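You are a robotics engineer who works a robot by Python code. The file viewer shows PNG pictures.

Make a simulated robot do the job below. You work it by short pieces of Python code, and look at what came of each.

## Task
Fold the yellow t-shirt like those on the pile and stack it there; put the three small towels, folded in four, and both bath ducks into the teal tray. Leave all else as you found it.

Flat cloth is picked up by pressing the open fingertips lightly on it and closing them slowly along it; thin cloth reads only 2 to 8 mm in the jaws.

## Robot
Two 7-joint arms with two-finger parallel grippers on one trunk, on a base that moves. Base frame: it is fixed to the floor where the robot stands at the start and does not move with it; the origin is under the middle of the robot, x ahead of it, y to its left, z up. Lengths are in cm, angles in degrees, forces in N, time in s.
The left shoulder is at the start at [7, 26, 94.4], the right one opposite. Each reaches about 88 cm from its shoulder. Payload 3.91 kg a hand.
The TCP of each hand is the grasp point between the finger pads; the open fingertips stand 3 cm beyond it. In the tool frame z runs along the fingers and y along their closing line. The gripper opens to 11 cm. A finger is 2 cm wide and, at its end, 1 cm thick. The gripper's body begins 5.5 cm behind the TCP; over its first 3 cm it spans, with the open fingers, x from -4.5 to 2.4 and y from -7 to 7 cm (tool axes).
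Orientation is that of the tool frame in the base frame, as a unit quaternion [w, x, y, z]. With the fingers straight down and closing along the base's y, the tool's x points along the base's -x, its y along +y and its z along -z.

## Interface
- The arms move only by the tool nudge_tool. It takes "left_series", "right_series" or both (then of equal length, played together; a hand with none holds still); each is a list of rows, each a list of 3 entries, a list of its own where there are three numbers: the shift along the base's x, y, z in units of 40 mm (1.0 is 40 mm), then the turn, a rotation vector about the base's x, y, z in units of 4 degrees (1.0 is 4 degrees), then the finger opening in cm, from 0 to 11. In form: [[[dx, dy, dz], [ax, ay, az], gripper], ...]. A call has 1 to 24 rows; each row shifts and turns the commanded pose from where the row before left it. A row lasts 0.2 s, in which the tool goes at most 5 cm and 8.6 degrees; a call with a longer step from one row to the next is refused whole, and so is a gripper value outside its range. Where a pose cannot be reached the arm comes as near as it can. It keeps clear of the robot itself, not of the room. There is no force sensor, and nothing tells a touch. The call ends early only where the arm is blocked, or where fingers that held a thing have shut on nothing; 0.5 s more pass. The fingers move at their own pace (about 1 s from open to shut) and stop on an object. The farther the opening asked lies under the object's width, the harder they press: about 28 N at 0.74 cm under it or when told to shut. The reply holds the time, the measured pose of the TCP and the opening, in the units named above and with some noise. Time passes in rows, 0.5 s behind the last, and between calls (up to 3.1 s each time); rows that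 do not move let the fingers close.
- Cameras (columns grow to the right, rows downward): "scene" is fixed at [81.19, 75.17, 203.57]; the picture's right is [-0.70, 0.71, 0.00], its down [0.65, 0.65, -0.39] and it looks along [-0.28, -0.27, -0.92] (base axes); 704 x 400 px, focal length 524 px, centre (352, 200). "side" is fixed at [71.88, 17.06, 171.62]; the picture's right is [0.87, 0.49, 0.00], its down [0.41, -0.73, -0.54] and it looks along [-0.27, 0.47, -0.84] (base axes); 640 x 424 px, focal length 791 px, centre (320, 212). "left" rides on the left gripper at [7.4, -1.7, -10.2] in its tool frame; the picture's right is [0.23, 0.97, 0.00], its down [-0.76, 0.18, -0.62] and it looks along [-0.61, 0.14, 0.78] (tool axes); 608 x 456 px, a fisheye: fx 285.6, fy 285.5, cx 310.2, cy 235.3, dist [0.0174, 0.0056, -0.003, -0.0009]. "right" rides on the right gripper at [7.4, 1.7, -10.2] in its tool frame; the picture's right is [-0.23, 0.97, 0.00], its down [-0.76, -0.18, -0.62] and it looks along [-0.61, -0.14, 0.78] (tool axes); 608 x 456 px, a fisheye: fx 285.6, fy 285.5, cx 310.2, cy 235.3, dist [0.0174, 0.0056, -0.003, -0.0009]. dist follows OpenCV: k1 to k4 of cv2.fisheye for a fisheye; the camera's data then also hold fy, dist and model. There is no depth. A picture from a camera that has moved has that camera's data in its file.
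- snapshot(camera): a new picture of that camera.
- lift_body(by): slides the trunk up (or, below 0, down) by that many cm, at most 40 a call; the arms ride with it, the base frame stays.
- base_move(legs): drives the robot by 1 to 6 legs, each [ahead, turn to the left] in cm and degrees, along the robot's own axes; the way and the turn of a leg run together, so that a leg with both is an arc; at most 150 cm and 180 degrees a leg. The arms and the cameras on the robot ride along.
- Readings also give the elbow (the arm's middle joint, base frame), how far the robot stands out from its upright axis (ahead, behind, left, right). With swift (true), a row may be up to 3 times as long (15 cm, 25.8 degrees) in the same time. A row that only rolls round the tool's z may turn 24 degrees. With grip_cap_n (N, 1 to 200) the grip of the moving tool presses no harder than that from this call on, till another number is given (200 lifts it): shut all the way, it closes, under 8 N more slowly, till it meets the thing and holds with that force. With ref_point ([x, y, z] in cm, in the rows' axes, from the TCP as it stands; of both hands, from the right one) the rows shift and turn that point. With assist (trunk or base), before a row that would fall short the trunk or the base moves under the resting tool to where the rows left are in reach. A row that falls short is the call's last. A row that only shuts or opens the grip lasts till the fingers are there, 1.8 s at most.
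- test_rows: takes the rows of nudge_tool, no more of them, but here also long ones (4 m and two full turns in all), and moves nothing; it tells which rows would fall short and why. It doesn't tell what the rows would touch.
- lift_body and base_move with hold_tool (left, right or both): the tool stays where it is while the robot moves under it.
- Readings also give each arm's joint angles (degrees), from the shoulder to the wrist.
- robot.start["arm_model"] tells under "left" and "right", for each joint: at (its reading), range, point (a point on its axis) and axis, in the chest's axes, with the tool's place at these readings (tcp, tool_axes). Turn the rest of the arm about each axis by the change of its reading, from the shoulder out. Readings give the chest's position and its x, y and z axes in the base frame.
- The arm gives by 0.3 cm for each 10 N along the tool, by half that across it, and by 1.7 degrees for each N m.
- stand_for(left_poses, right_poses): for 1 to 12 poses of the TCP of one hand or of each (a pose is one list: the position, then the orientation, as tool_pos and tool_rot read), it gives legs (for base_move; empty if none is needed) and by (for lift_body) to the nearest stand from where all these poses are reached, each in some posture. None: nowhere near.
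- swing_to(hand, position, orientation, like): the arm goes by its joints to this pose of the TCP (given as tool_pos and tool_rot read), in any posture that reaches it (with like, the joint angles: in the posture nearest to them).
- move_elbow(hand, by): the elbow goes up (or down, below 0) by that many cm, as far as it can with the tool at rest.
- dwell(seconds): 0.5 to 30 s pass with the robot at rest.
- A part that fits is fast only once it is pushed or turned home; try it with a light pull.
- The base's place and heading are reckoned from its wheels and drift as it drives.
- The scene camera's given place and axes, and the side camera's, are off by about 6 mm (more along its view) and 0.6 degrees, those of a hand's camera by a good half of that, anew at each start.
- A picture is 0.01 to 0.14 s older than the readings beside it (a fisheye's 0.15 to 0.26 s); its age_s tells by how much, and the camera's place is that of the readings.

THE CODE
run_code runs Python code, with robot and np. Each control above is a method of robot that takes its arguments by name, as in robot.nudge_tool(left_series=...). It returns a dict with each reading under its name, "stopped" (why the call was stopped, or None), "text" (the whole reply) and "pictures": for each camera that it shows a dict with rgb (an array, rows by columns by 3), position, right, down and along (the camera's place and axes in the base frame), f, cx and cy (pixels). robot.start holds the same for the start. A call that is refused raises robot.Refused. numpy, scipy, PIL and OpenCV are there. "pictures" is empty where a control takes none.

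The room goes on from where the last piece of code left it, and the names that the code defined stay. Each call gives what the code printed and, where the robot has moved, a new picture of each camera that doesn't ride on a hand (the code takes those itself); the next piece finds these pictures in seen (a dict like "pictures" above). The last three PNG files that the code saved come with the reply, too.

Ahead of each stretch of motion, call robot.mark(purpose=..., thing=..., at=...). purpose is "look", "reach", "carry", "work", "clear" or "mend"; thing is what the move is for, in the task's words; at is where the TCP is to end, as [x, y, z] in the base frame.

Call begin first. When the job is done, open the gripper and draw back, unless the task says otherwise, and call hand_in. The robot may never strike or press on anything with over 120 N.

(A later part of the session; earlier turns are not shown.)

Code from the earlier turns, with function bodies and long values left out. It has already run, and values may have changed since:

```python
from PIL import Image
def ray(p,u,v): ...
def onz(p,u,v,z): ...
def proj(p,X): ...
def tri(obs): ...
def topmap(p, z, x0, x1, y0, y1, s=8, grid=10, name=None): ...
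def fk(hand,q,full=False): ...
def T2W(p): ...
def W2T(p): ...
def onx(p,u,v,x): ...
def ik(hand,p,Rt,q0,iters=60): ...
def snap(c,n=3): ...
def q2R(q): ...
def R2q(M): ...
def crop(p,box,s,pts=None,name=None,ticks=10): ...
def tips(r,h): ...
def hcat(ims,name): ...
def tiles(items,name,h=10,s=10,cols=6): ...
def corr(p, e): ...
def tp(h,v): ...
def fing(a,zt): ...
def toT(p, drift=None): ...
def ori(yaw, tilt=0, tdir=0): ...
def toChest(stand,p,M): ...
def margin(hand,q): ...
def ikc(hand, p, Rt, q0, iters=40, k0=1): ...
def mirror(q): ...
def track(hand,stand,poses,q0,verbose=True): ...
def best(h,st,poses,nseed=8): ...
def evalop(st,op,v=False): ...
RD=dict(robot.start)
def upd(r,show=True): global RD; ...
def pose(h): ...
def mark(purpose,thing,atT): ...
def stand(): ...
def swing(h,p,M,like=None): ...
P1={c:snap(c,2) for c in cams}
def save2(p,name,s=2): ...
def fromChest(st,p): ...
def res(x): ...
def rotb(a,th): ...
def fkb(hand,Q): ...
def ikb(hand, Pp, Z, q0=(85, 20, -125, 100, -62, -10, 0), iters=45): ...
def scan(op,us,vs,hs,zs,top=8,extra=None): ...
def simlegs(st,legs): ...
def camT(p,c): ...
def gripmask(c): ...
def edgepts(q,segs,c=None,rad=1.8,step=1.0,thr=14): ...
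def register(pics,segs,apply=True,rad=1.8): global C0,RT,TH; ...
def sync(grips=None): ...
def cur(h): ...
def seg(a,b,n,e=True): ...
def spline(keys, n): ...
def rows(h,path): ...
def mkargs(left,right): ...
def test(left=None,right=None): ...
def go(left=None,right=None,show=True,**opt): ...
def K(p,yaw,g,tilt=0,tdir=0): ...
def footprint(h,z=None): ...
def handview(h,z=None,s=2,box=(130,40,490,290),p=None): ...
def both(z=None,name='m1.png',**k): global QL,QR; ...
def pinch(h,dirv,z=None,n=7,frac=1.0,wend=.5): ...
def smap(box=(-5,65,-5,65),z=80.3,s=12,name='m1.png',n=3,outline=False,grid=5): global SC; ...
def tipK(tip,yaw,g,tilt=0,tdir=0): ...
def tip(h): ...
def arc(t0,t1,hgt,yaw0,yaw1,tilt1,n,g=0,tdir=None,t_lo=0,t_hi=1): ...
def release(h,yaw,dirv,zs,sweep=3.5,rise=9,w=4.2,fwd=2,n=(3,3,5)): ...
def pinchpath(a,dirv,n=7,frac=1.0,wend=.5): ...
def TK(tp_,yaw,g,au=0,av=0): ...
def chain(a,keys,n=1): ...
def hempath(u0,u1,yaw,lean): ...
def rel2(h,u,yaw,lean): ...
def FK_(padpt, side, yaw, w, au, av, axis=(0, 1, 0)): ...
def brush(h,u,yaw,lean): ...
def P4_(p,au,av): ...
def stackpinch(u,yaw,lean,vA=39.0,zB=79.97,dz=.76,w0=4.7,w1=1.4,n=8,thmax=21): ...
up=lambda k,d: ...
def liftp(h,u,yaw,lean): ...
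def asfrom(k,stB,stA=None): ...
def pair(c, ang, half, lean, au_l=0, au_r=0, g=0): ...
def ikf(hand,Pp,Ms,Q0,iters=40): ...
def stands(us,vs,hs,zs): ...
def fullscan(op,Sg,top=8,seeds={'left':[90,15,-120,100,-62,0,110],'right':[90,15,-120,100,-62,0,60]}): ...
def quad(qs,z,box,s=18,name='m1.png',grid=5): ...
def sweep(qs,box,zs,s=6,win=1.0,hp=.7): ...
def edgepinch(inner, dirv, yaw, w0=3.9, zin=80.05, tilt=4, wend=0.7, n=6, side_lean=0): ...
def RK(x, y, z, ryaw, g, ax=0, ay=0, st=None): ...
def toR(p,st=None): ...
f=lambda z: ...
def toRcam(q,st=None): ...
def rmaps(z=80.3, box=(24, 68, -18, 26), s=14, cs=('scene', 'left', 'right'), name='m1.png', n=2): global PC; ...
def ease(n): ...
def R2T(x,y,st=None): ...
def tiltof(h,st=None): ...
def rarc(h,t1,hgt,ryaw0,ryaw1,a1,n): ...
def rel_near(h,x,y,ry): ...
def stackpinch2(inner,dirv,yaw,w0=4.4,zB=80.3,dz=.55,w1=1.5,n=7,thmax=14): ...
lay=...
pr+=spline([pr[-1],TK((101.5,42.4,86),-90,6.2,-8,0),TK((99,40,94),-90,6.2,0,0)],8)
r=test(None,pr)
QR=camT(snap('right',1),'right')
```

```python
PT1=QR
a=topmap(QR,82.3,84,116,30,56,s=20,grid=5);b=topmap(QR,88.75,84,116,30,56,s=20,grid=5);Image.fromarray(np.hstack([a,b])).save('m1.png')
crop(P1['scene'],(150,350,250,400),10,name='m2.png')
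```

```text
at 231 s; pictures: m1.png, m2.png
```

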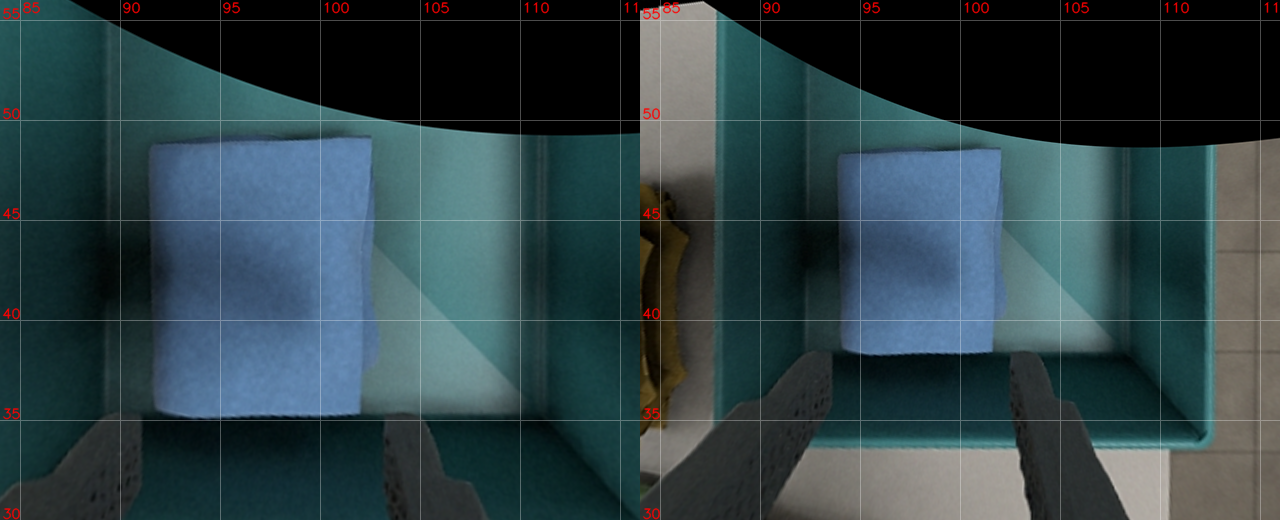

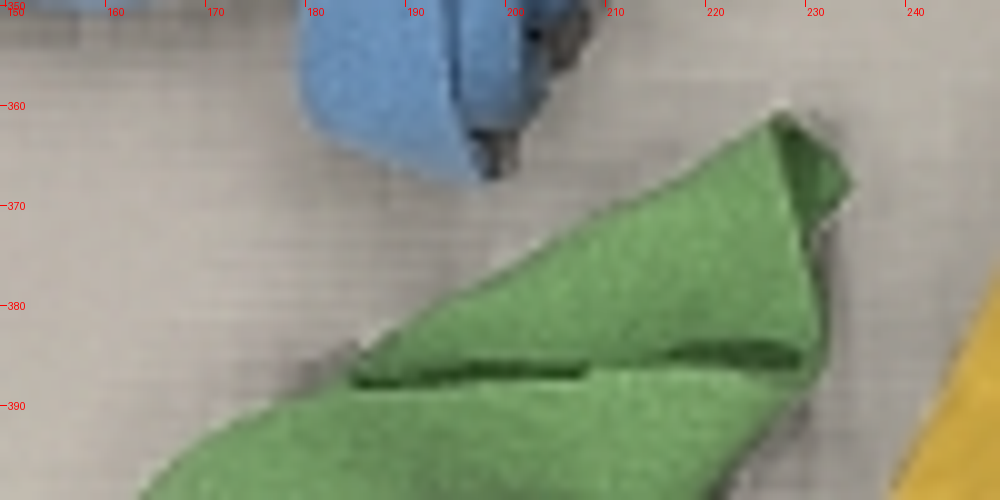

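```python
pr=spline([cur('right'),TK((102,41.5,93),-135,6.2,-12,0),TK((104.5,42,91.5),-180,6.2,-25,0)],16);pr.append(pr[-1])
r=test(None,pr)
if 'every row' in r['text']:
    mark('look','blue small towel',pr[-1][0]);go(None,pr);QR=camT(snap('right',2),'right');crop(QR,(150,20,480,290),4,name='m2.png')
```

```text
right_series 17 max step 0.7 cm 8.0 deg
every row is in reach
left [20.19 15.7  95.96] yaw -41.2 z [ 0.  0. -1.] w 4.42 [96, 32, -116, 123, -68, -8, 29]
right [105.73  41.96  94.2 ] yaw -179.9 z [-0.42  0.   -0.91] w 6.2 [84, 77, -110, 58, -66, 37, 2]
t 234.3 base [ 54.7 -16.9] 108.9 chest z 129.49 out [50.0, 28.0, 51.0, 81.0] stopped None
   right meas-cmd [-0.04 -0.04 -0.02] rot [ 0.1 -0.2  0. ]
at 234 s; pictures: scene, side, m2.png
```

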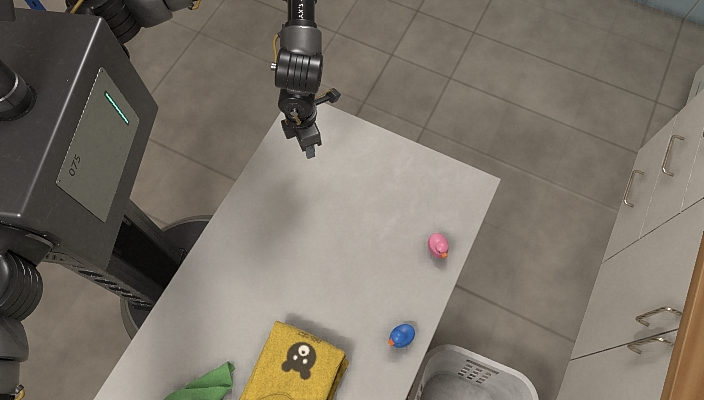

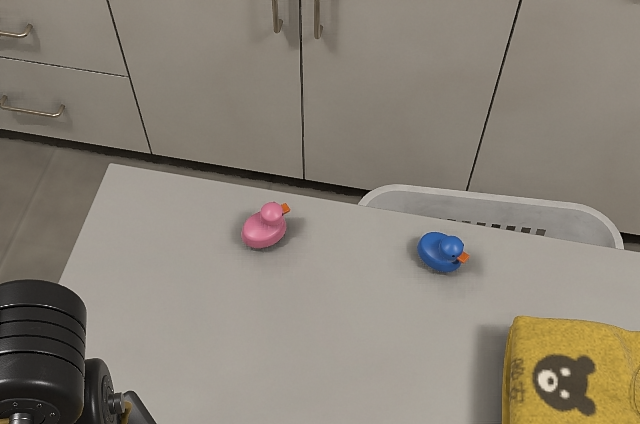

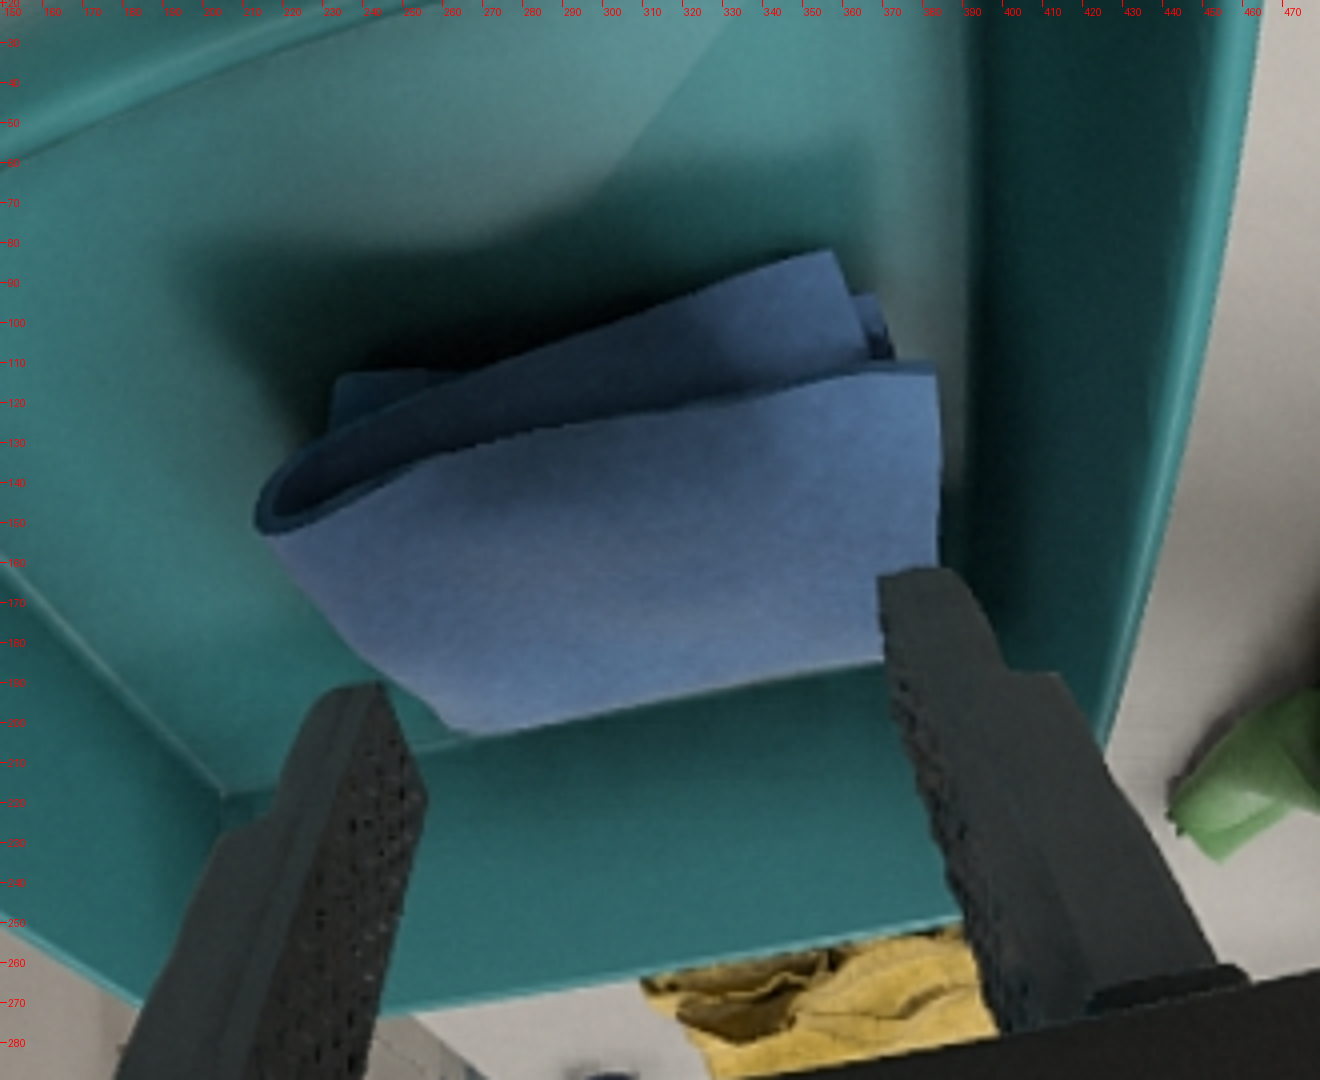

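```python
PT2=QR
print(tri([(PT2,383.5,112.5),(PT1,355,165.5)]),tri([(PT2,357.5,82),(PT1,359,140)]),tri([(PT2,214,152),(PT1,*proj(PT1,[102.5,49.1,82.3]))]),tri([(PT2,265,203),(PT1,201,54)]))
print([onz(PT2,*a,81).round(1) for a in[(234,112),(368,93)]])
q=dict(PT2);q['rgb']=np.clip(255*(PT2['rgb']/255.)**.5,0,255).astype(np.uint8);crop(q,(200,60,400,180),7,name='m1.png')
print(tri([(PT2,205,219),(PT1,*proj(PT1,[89,58.5,80.5]))]))
```

```text
(array([101.88,  36.35,  83.97]), [0.14, 0.14]) (array([102.85,  37.53,  80.99]), [0.19, 0.19]) (array([102.39,  49.06,  84.68]), [0.18, 0.18]) (array([91.77, 48.79, 82.7 ]), [0.09, 0.09])
[array([102.9,  47.7,  81. ]), array([101.7,  37. ,  81. ])]
(array([89.3 , 58.02, 81.29]), [0.14, 0.14])
at 234 s; pictures: m1.png
```

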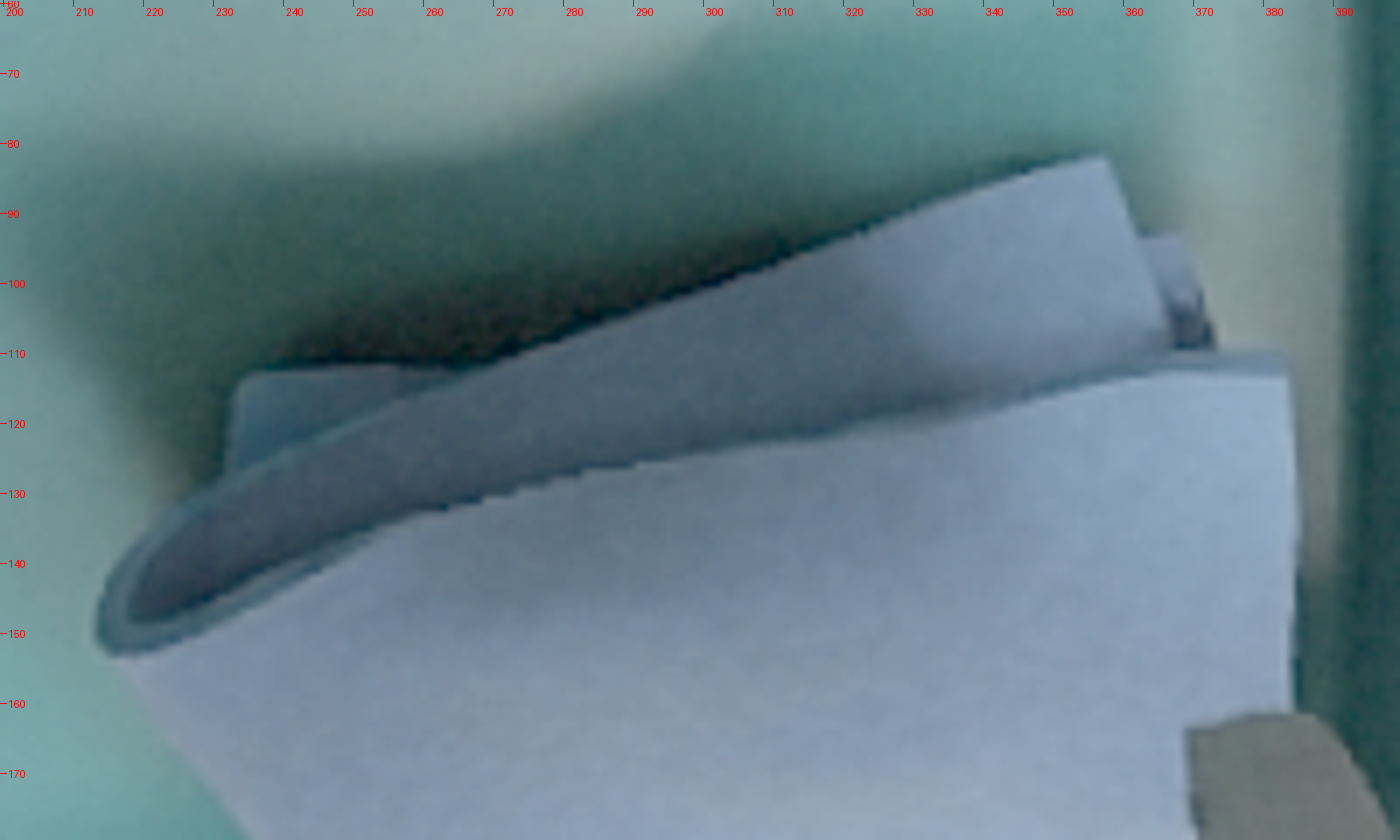

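```python
print([onz(PT2,*a,81.0).round(1) for a in[(234,112),(245,112),(256,111.5),(265,112.5),(363,93.5),(368,93),(371,106)]])
quad([q],80.9,(86,114,30,60),s=22,name='m1.png')
# near wall: floor junction and rim
for uv in[(391,40),(391,100)]: print('junction',onz(PT2,*uv,80.5).round(2))
for uv in[(452,60),(438,150)]: print('rim',[onz(PT2,*uv,z).round(2) for z in(88.5,89.5)])
for uv in[(160,54),(220,30)]: print('rim +u',[onz(PT2,*uv,z).round(2) for z in(88.5,89.5)])
for uv in[(300,266),(380,250)]: print('rim -u',[onz(PT2,*uv,z).round(2) for z in(88.5,89.5)])
print('junction -u',onz(PT2,225,215.5,80.5).round(2),onz(PT2,255,206.5,80.5).round(2),'far',onz(PT2,175,185,80.5).round(2))
```

```text
[array([102.9,  47.7,  81. ]), array([102.5,  46.9,  81. ]), array([102.3,  46. ,  81. ]), array([101.9,  45.4,  81. ]), array([101.8,  37.4,  81. ]), array([101.7,  37. ,  81. ]), array([100.3,  36.8,  81. ])]
junction [105.96  34.83  80.5 ]
junction [100.23  34.93  80.5 ]
rim [array([108.73,  34.16,  88.5 ]), array([109.36,  34.72,  89.5 ])]
rim [array([102.21,  34.03,  88.5 ]), array([103.41,  34.6 ,  89.5 ])]
rim +u [array([112.27,  46.57,  88.5 ]), array([112.59,  46.04,  89.5 ])]
rim +u [array([112.22,  43.79,  88.5 ]), array([112.54,  43.5 ,  89.5 ])]
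rim -u [array([86.91, 46.64, 88.5 ]), array([89.45, 46.1 , 89.5 ])]
rim -u [array([87.61, 37.74, 88.5 ]), array([90.08, 37.99, 89.5 ])]
junction -u [87.93 55.72 80.5 ] [88.46 51.34 80.5 ] far [95.88 58.13 80.5 ]
at 234 s; pictures: m1.png
```

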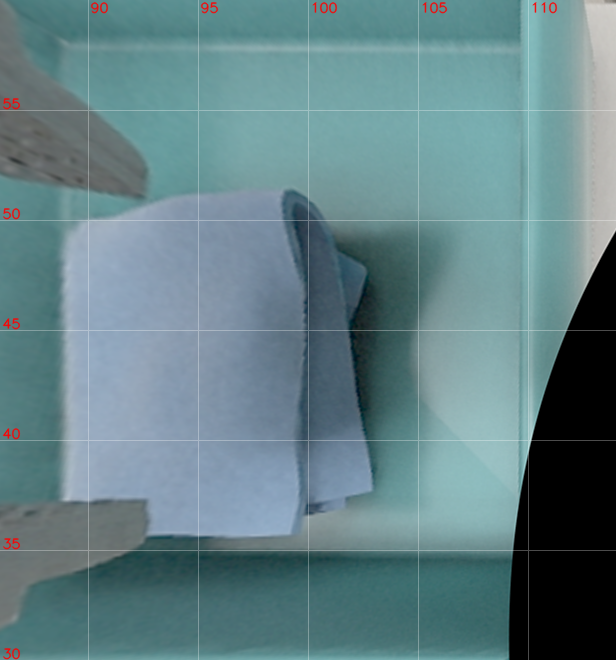

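```python
def hold_iron(w,z=81.5): return FK_((100.7,42.5,z),1,-90,w,-5,0,axis=(-1,0,0))
pr=spline([cur('right'),TK((104,42.3,89.5),-130,2,-14,0),TK((102.3,42.5,86),-90,.6,-6,0)],16)
pr+=seg(pr[-1],hold_iron(.6),5)
r=test(None,pr)
mark('mend','blue small towel',pr[-1][0]);go(None,pr);Q1=camT(snap('right',1),'right')
pr=[hold_iron(w) for w in np.linspace(1.4,8.6,9)];pr+=spline([pr[-1],TK((97,42.5,86),-90,8.6,-4,0),TK((98,43.5,92),-90,8.6,0,0)],7);pr.append(pr[-1])
go(None,pr);QR=camT(snap('right',2),'right');hcat([crop(Q1,(150,20,480,290),2),crop(QR,(150,0,480,270),2)],'m2.png');quad([QR],82.5,(86,114,30,56),s=22)
```

```text
right_series 21 max step 1.3 cm 7.9 deg
every row is in reach
left [20.17 15.61 95.96] yaw -41.2 z [ 0.  0. -1.] w 4.42 [96, 32, -116, 123, -68, -8, 29]
right [100.78  42.42  84.94] yaw -90.3 z [-0.09  0.   -1.  ] w 0.53 [82, 70, -122, 74, -48, 12, -63]
t 239.0 base [ 54.7 -16.9] 108.9 chest z 129.56 out [50.0, 28.0, 51.0, 70.0] stopped None
   right meas-cmd [ 0.12 -0.08  0.43] rot [ 0.1  0.2 -0.3]
left [20.19 15.69 95.97] yaw -41.2 z [ 0.  0. -1.] w 4.42 [96, 32, -116, 123, -68, -8, 29]
right [98.04 43.47 95.  ] yaw -90.0 z [ 0.  0. -1.] w 8.55 [99, 72, -120, 85, -68, 4, -58]
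t 242.6 base [ 54.7 -16.9] 108.9 chest z 129.49 out [52.0, 28.0, 51.0, 68.0] stopped None
   right meas-cmd [ 0.04 -0.03  0.  ] rot [-0.  0.  0.]
at 243 s; pictures: scene, side, m2.png, m1.png
```

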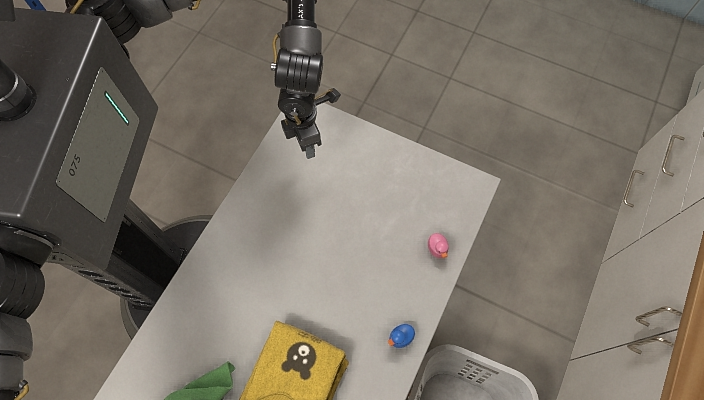

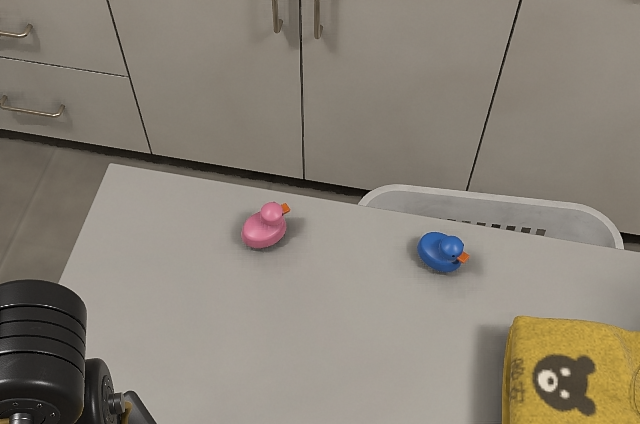

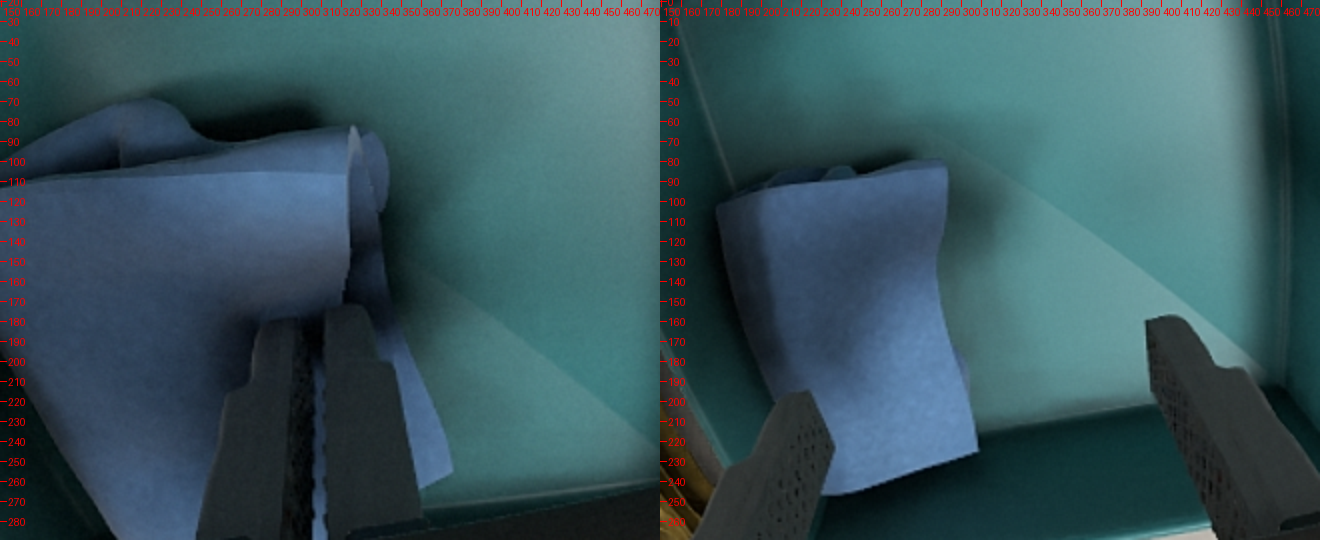

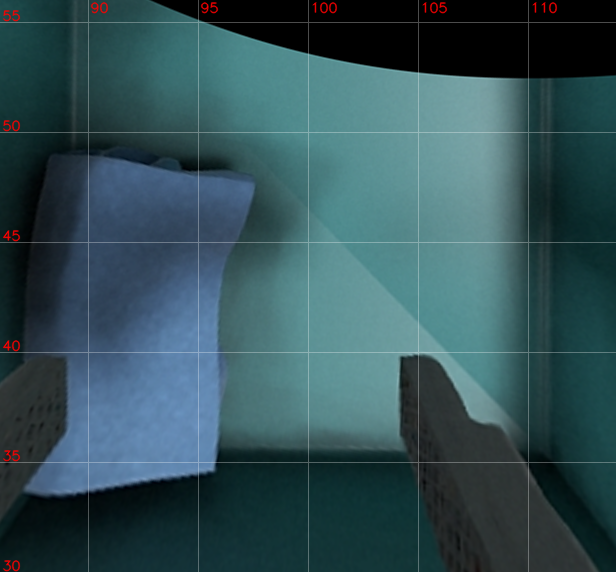

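```python
S0={c:snap(c,3) for c in('scene','side','right','left')}
save2(S0['scene'],'a.png',2);save2(S0['side'],'b.png',2);save2(S0['right'],'c.png',2)
print(stand(),pose('right')[0],pose('left')[0])
```

```text
(np.float64(54.65459727803417), np.float64(-16.928851546782752), np.float64(108.92820827039655), 129.49) [98.04442459 43.46889581 95.        ] [20.19382298 15.69046841 95.97      ]
at 243 s; pictures: a.png, b.png, c.png
```

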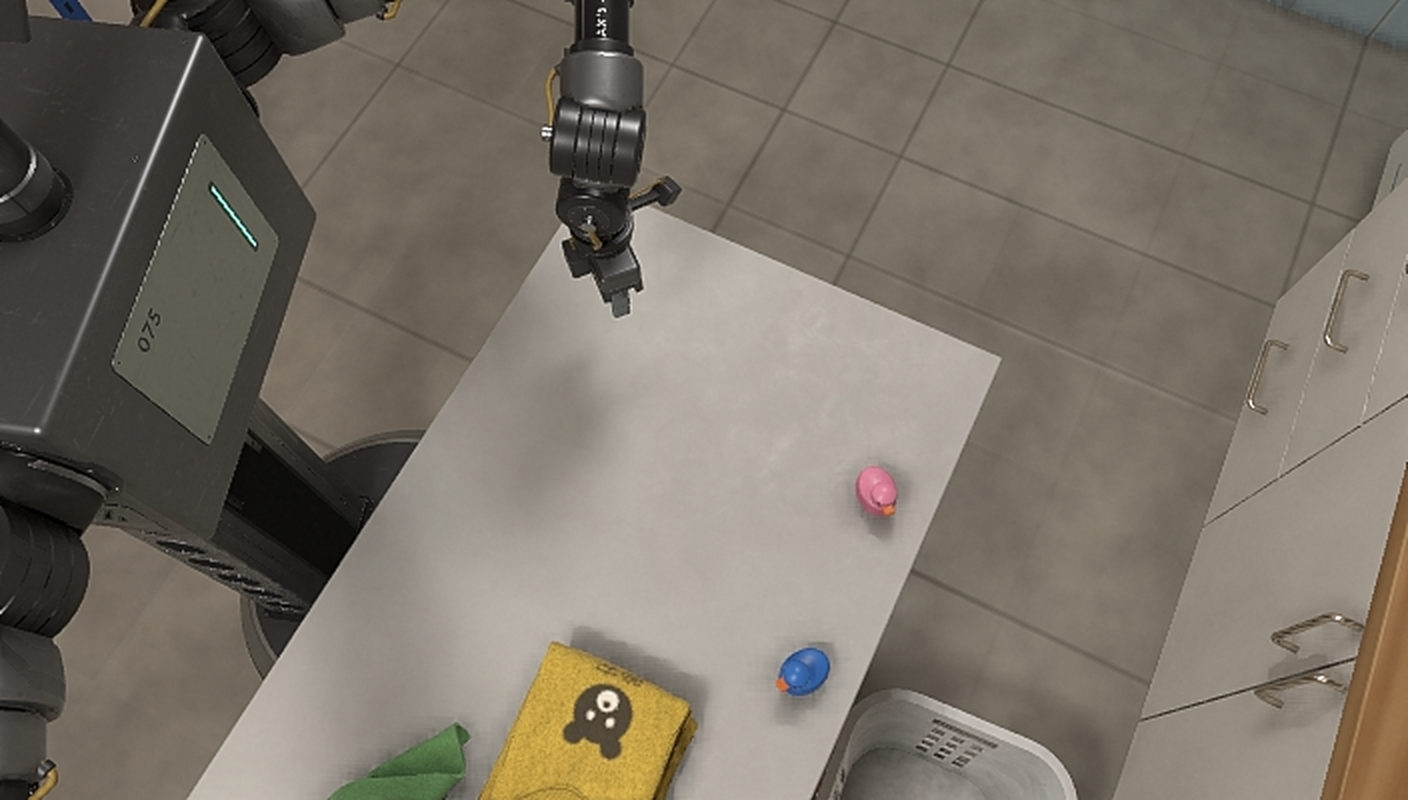

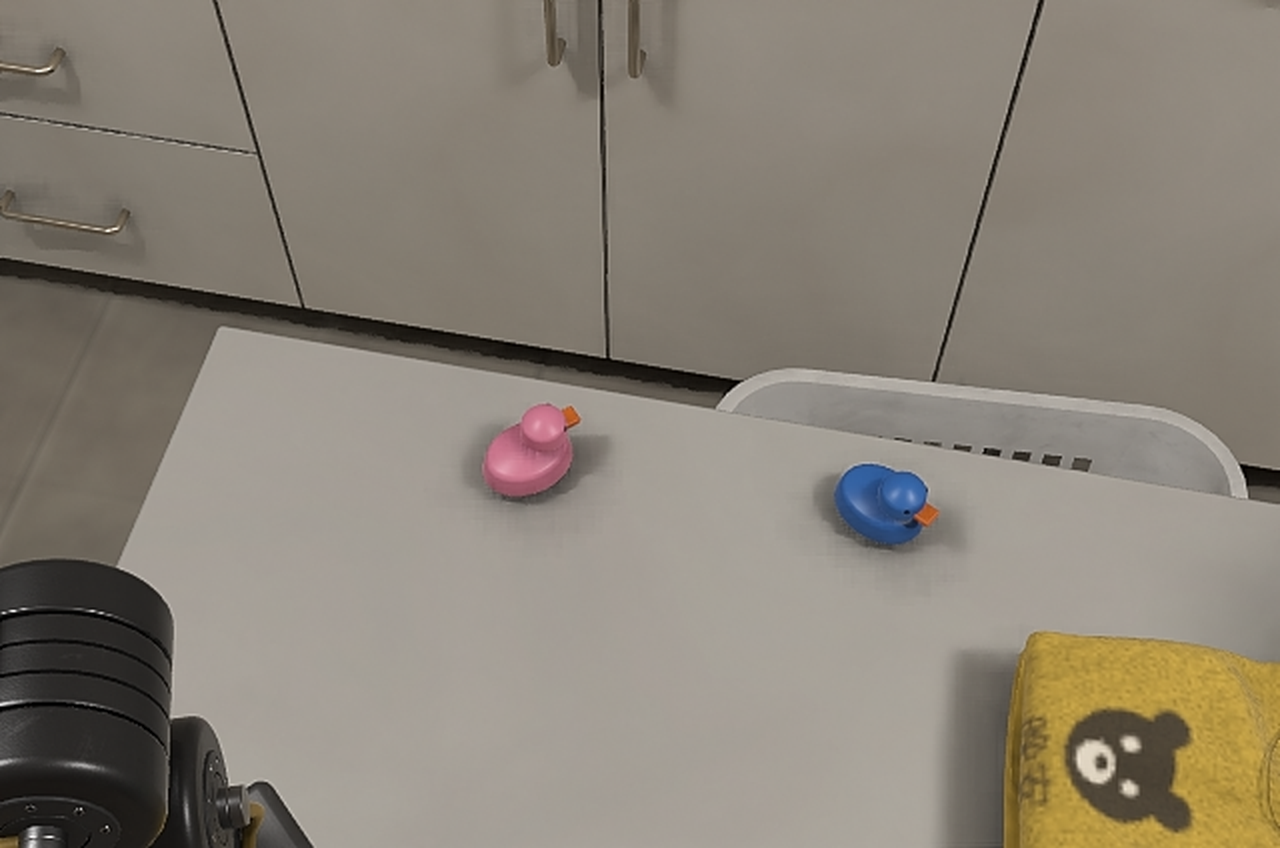

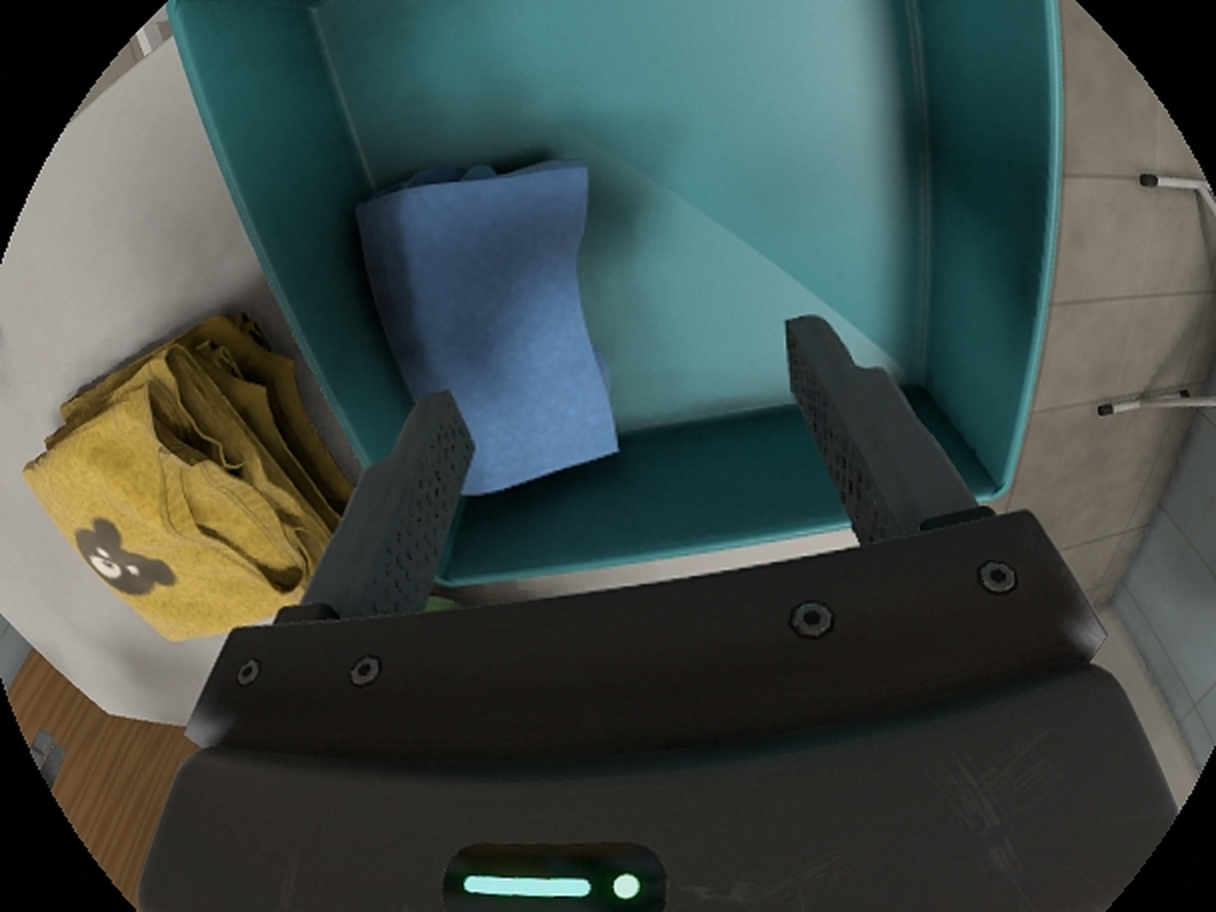

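```python
p=snap('right',6)
im=crop(p,(165,60,330,260),6);
a=np.array(im).astype(float);a=255*(a/255)**.7
Image.fromarray(a.astype(np.uint8)).save('a.png')
q=camT(p,'right');print(q['position'])
quad([q],83,(84,114,30,60),s=24,name='b.png')
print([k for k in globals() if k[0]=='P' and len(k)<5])
```

```text
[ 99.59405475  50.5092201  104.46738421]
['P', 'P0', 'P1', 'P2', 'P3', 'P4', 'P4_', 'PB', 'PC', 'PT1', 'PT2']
at 243 s; pictures: a.png, b.png
```

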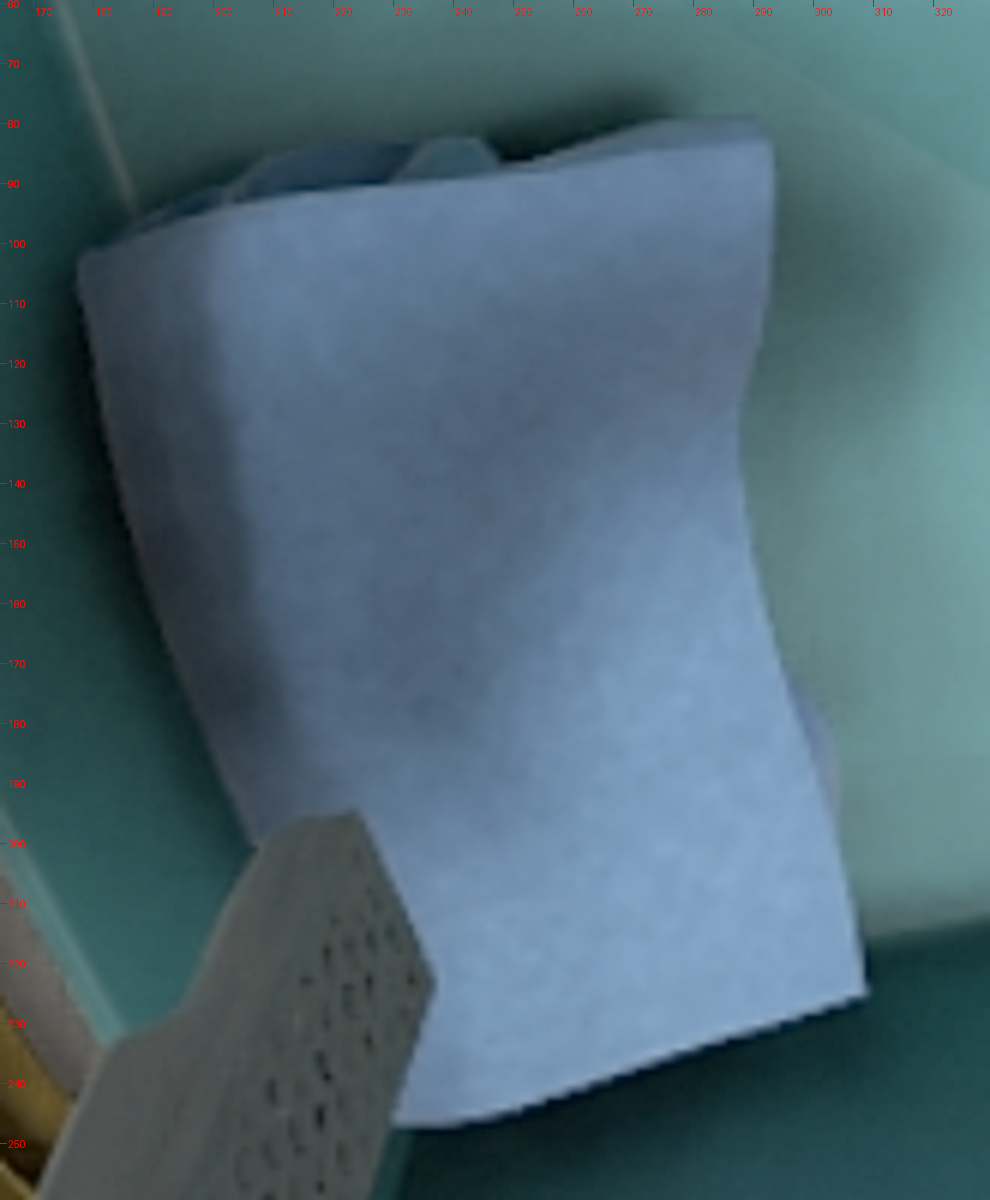

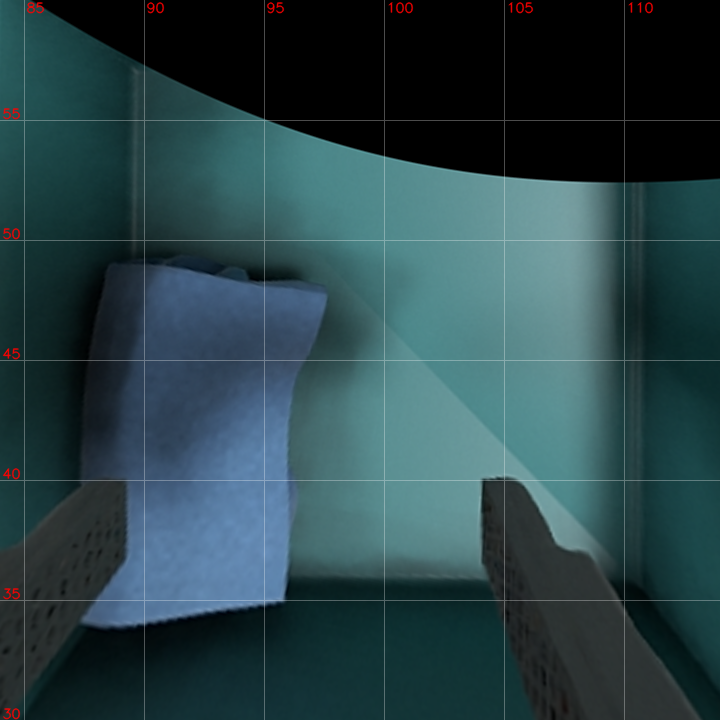

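```python
PT3=q
c=cur('right')
for lean in(40,30):
    k1=TK((100.5,42,86.5),-90,3.6,-lean,0);k2=TK((95,42,83),-90,3.6,-lean,0)
    print(lean);r=test(None,seg(c,k1,7)+seg(k1,k2,3))
k3=TK((104,42,106),-90,0,0,0)
r=test(None,seg(c,k3,7))
k3=TK((104,42,106),-90,0,-20,0)
r=test(None,seg(c,k3,7))
print(RD['right joint angles'] if 'right joint angles' in RD else RD.keys())
```

```text
40
right_series 10 max step 2.9 cm 7.8 deg
every row is in reach
30
right_series 10 max step 2.9 cm 5.9 deg
every row is in reach
right_series 7 max step 3.0 cm 0.0 deg
right hand would fall short: row 7 (row 7: joint 3, 5 at its end (1 is at the shoulder); short by 0.5 cm and 0.0 degrees; another posture of the arm reaches the last pose; with assist the robot looks for a place from which the rows are in reach)
right_series 7 max step 3.0 cm 3.9 deg
every row is in reach
dict_keys(['stopped', 'text', 'time', 'left_tool_pos', 'left_tool_rot', 'left_width', 'left_joint angles', 'left_elbow', 'right_tool_pos', 'right_tool_rot', 'right_width', 'right_joint angles', 'right_elbow', 'trunk travel left (down, up)', 'robot x, y, heading', 'stands out', 'chest position', 'chest axes', 'pictures', 'arm_model', "left joints allow a turn about the tool's z of", "right joints allow a turn about the tool's z of", 'cut short'])
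at 243 s; pictures: scene, side
```

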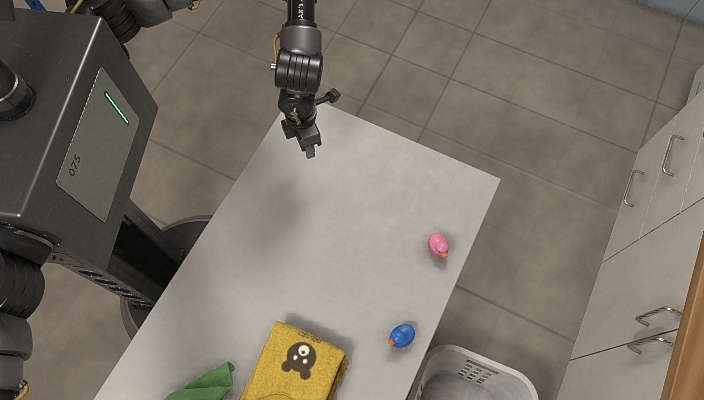

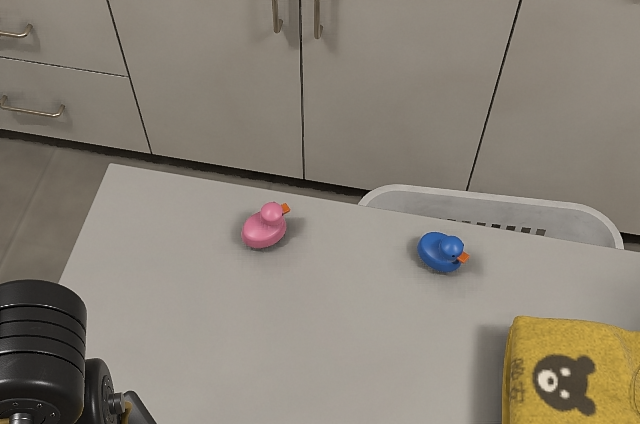

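```python
k1=TK((98.5,42,86),-90,3.6,-35,0)
mark('mend','blue towel',k1[0])
r=go(None,seg(cur('right'),k1,6)+[k1])
p=snap('right',5);PT4=camT(p,'right');print(PT4['position'])
a=255*(p['rgb']/255.)**.75;p2=dict(p,rgb=a.astype(np.uint8))
crop(p2,(150,20,470,300),4,name='a.png',ticks=20)
```

```text
left [20.19 15.72 95.96] yaw -41.2 z [ 0.  0. -1.] w 4.42 [96, 32, -116, 123, -68, -8, 29]
right [100.29  41.98  88.46] yaw -90.2 z [-0.57  0.   -0.82] w 3.63 [76, 74, -118, 62, -40, 49, -71]
t 244.2 base [ 54.7 -16.9] 108.9 chest z 129.49 out [50.0, 28.0, 51.0, 78.0] stopped None
   right meas-cmd [ 0.07 -0.02  0.  ] rot [ 0.   0.  -0.2]
[106.95910361  49.00240598  95.32353547]
at 244 s; pictures: scene, side, a.png
```

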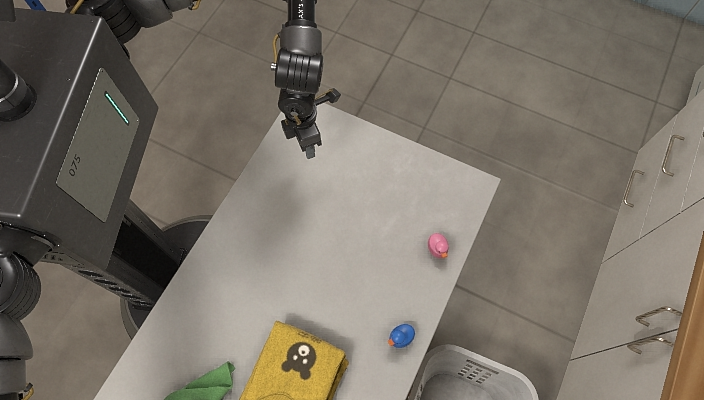

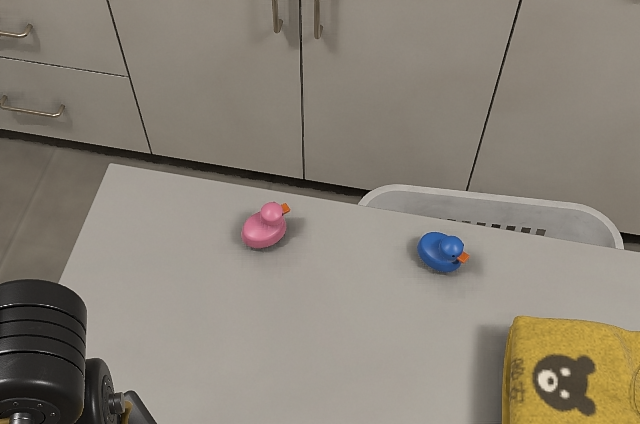

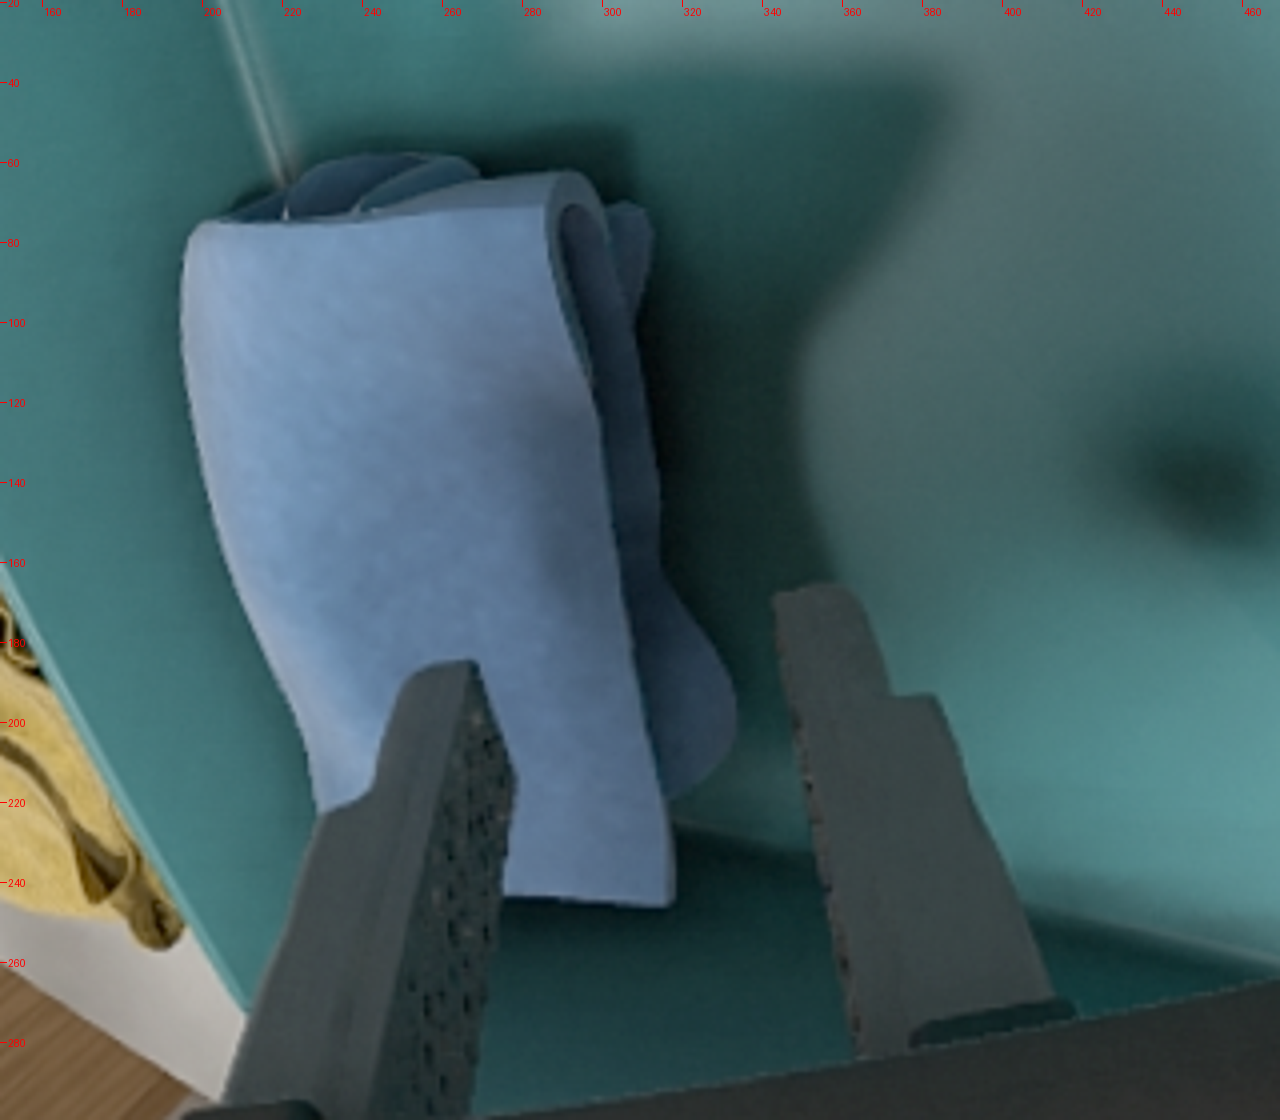

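```python
p=snap('right',10);PT4=camT(p,'right')
a=p['rgb'].astype(float);a=np.clip(a*2.2,0,255);p2=dict(p,rgb=a.astype(np.uint8))
crop(p2,(250,50,370,260),6,name='a.png',ticks=10)
print(tri([(PT3,293,83),(PT4,286,71)]),tri([(PT3,309,225),(PT4,316,246)]),tri([(PT3,178,103),(PT4,199,76)]))
def curvetri(pa,pt,pb,curve):
    curve=np.array(curve,float);t=np.linspace(0,len(curve)-1,200);cc=np.c_[np.interp(t,range(len(curve)),curve[:,0]),np.interp(t,range(len(curve)),curve[:,1])]
    rs=[tri([(pa,*pt),(pb,*c)]) for c in cc];
    A=[];
    for c in cc:
        o1,d1=ray(pa,*pt);o2,d2=ray(pb,*c);n=np.cross(d1,d2);A.append(abs((o2-o1)@n)/np.linalg.norm(n))
    i=np.argmin(A);return rs[i],cc[i].round()
cv=[(286,71),(288,90),(295,112),(299,130),(302,155),(307,180),(313,210),(317,235),(316,246)]
for pt in[(292,105),(288,125),(289,150),(294,172),(302,195)]: print(pt,curvetri(PT3,pt,PT4,cv))
print(tri([(PT3,303,186),(PT4,333,198)]))
for pt in[(311,72),(308,100),(313,130),(314,160),(333,198),(320,218)]:print(pt,onz(PT4,*pt,80.7).round(1),onz(PT4,*pt,82).round(1))
```

```text
(array([97.78, 47.94, 84.72]), [0.04, 0.04]) (array([96.05, 36.04, 84.34]), [0.07, 0.07]) (array([88.76, 48.98, 83.36]), [0.03, 0.03])
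(292, 105) ((array([97.3 , 46.41, 84.37]), [0.0, 0.0]), array([291.,  99.]))
(288, 125) ((array([96.51, 44.8 , 83.47]), [0.0, 0.0]), array([297., 122.]))
(289, 150) ((array([96.02, 42.71, 83.25]), [0.0, 0.0]), array([302., 153.]))
(294, 172) ((array([95.93, 40.76, 83.34]), [0.02, 0.02]), array([307., 182.]))
(302, 195) ((array([96.11, 38.71, 83.74]), [0.01, 0.01]), array([313., 212.]))
(array([96.01, 38.19, 81.22]), [0.02, 0.02])
(311, 72) [96.2 47.1 80.7] [97.2 47.3 82. ]
(308, 100) [95.4 45.4 80.7] [96.5 45.7 82. ]
(313, 130) [95.2 43.2 80.7] [96.3 43.7 82. ]
(314, 160) [94.7 40.9 80.7] [95.8 41.6 82. ]
(333, 198) [95.6 37.8 80.7] [96.6 38.8 82. ]
(320, 218) [93.8 35.5 80.7] [95.  36.7 82. ]
at 244 s; pictures: a.png
```

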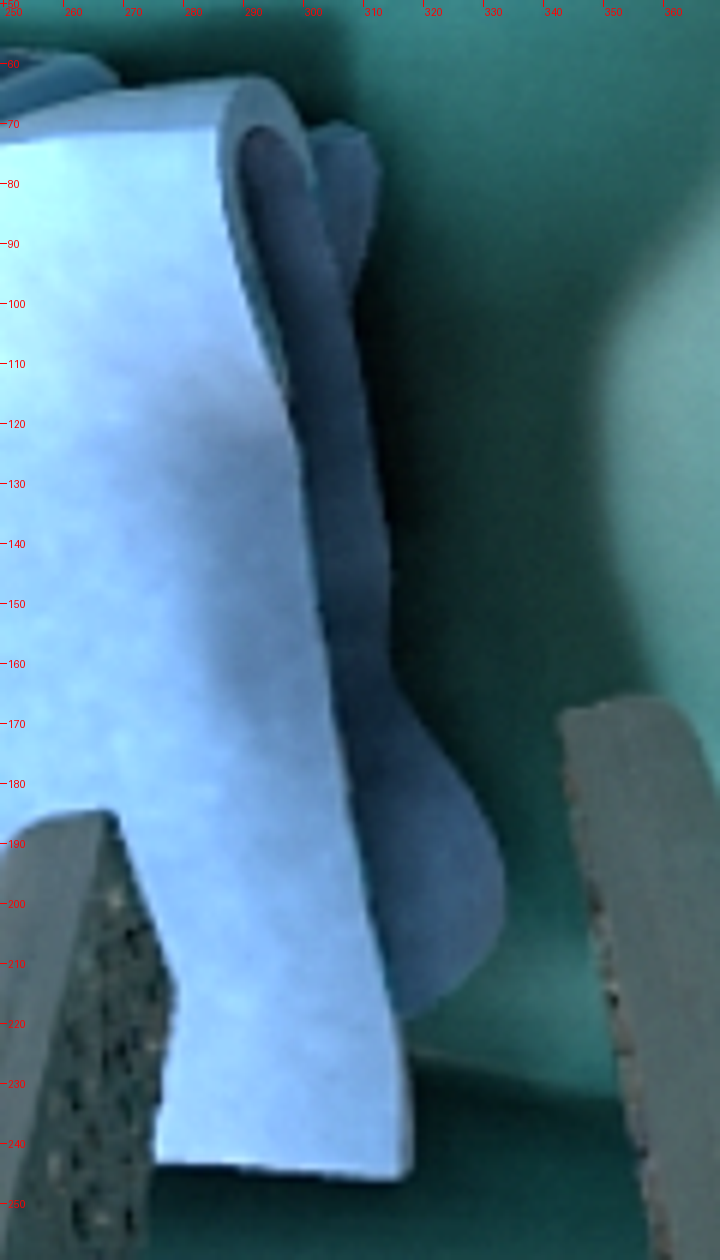

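```python
def OP(u,z,w,lean=40,v=42.3,g=None):
    k=FK_((u,v,z),1,-90,w,-lean,0,axis=(-1,0,0));return (k[0],k[1],w if g is None else g)
ks=[OP(98.2,82.6,4.8,39),OP(97.2,81.5,4.8),OP(96.1,81.25,4.8),OP(94.9,81.25,4.8)]
mark('mend','blue towel',ks[-1][0])
pa=spline([cur('right')]+ks,7);test(None,pa)
r=go(None,pa+[pa[-1]])
p=snap('right',6);PT5=camT(p,'right')
a=np.clip(p['rgb'].astype(float)*1.8,0,255);p2=dict(p,rgb=a.astype(np.uint8))
crop(p2,(150,20,470,300),4,name='a.png',ticks=20)
```

```text
right_series 7 max step 1.3 cm 1.7 deg
every row is in reach
left [20.21 15.71 95.96] yaw -41.2 z [ 0.  0. -1.] w 4.42 [96, 32, -116, 123, -68, -8, 29]
right [95.04 42.25 85.11] yaw -90.0 z [-0.64 -0.   -0.77] w 4.72 [65, 71, -111, 63, -30, 48, -64]
t 246.1 base [ 54.7 -16.9] 108.9 chest z 129.49 out [50.0, 28.0, 51.0, 74.0] stopped None
   right meas-cmd [ 0.05 -0.05  0.02] rot [-0.1  0.1 -0. ]
at 246 s; pictures: scene, side, a.png
```

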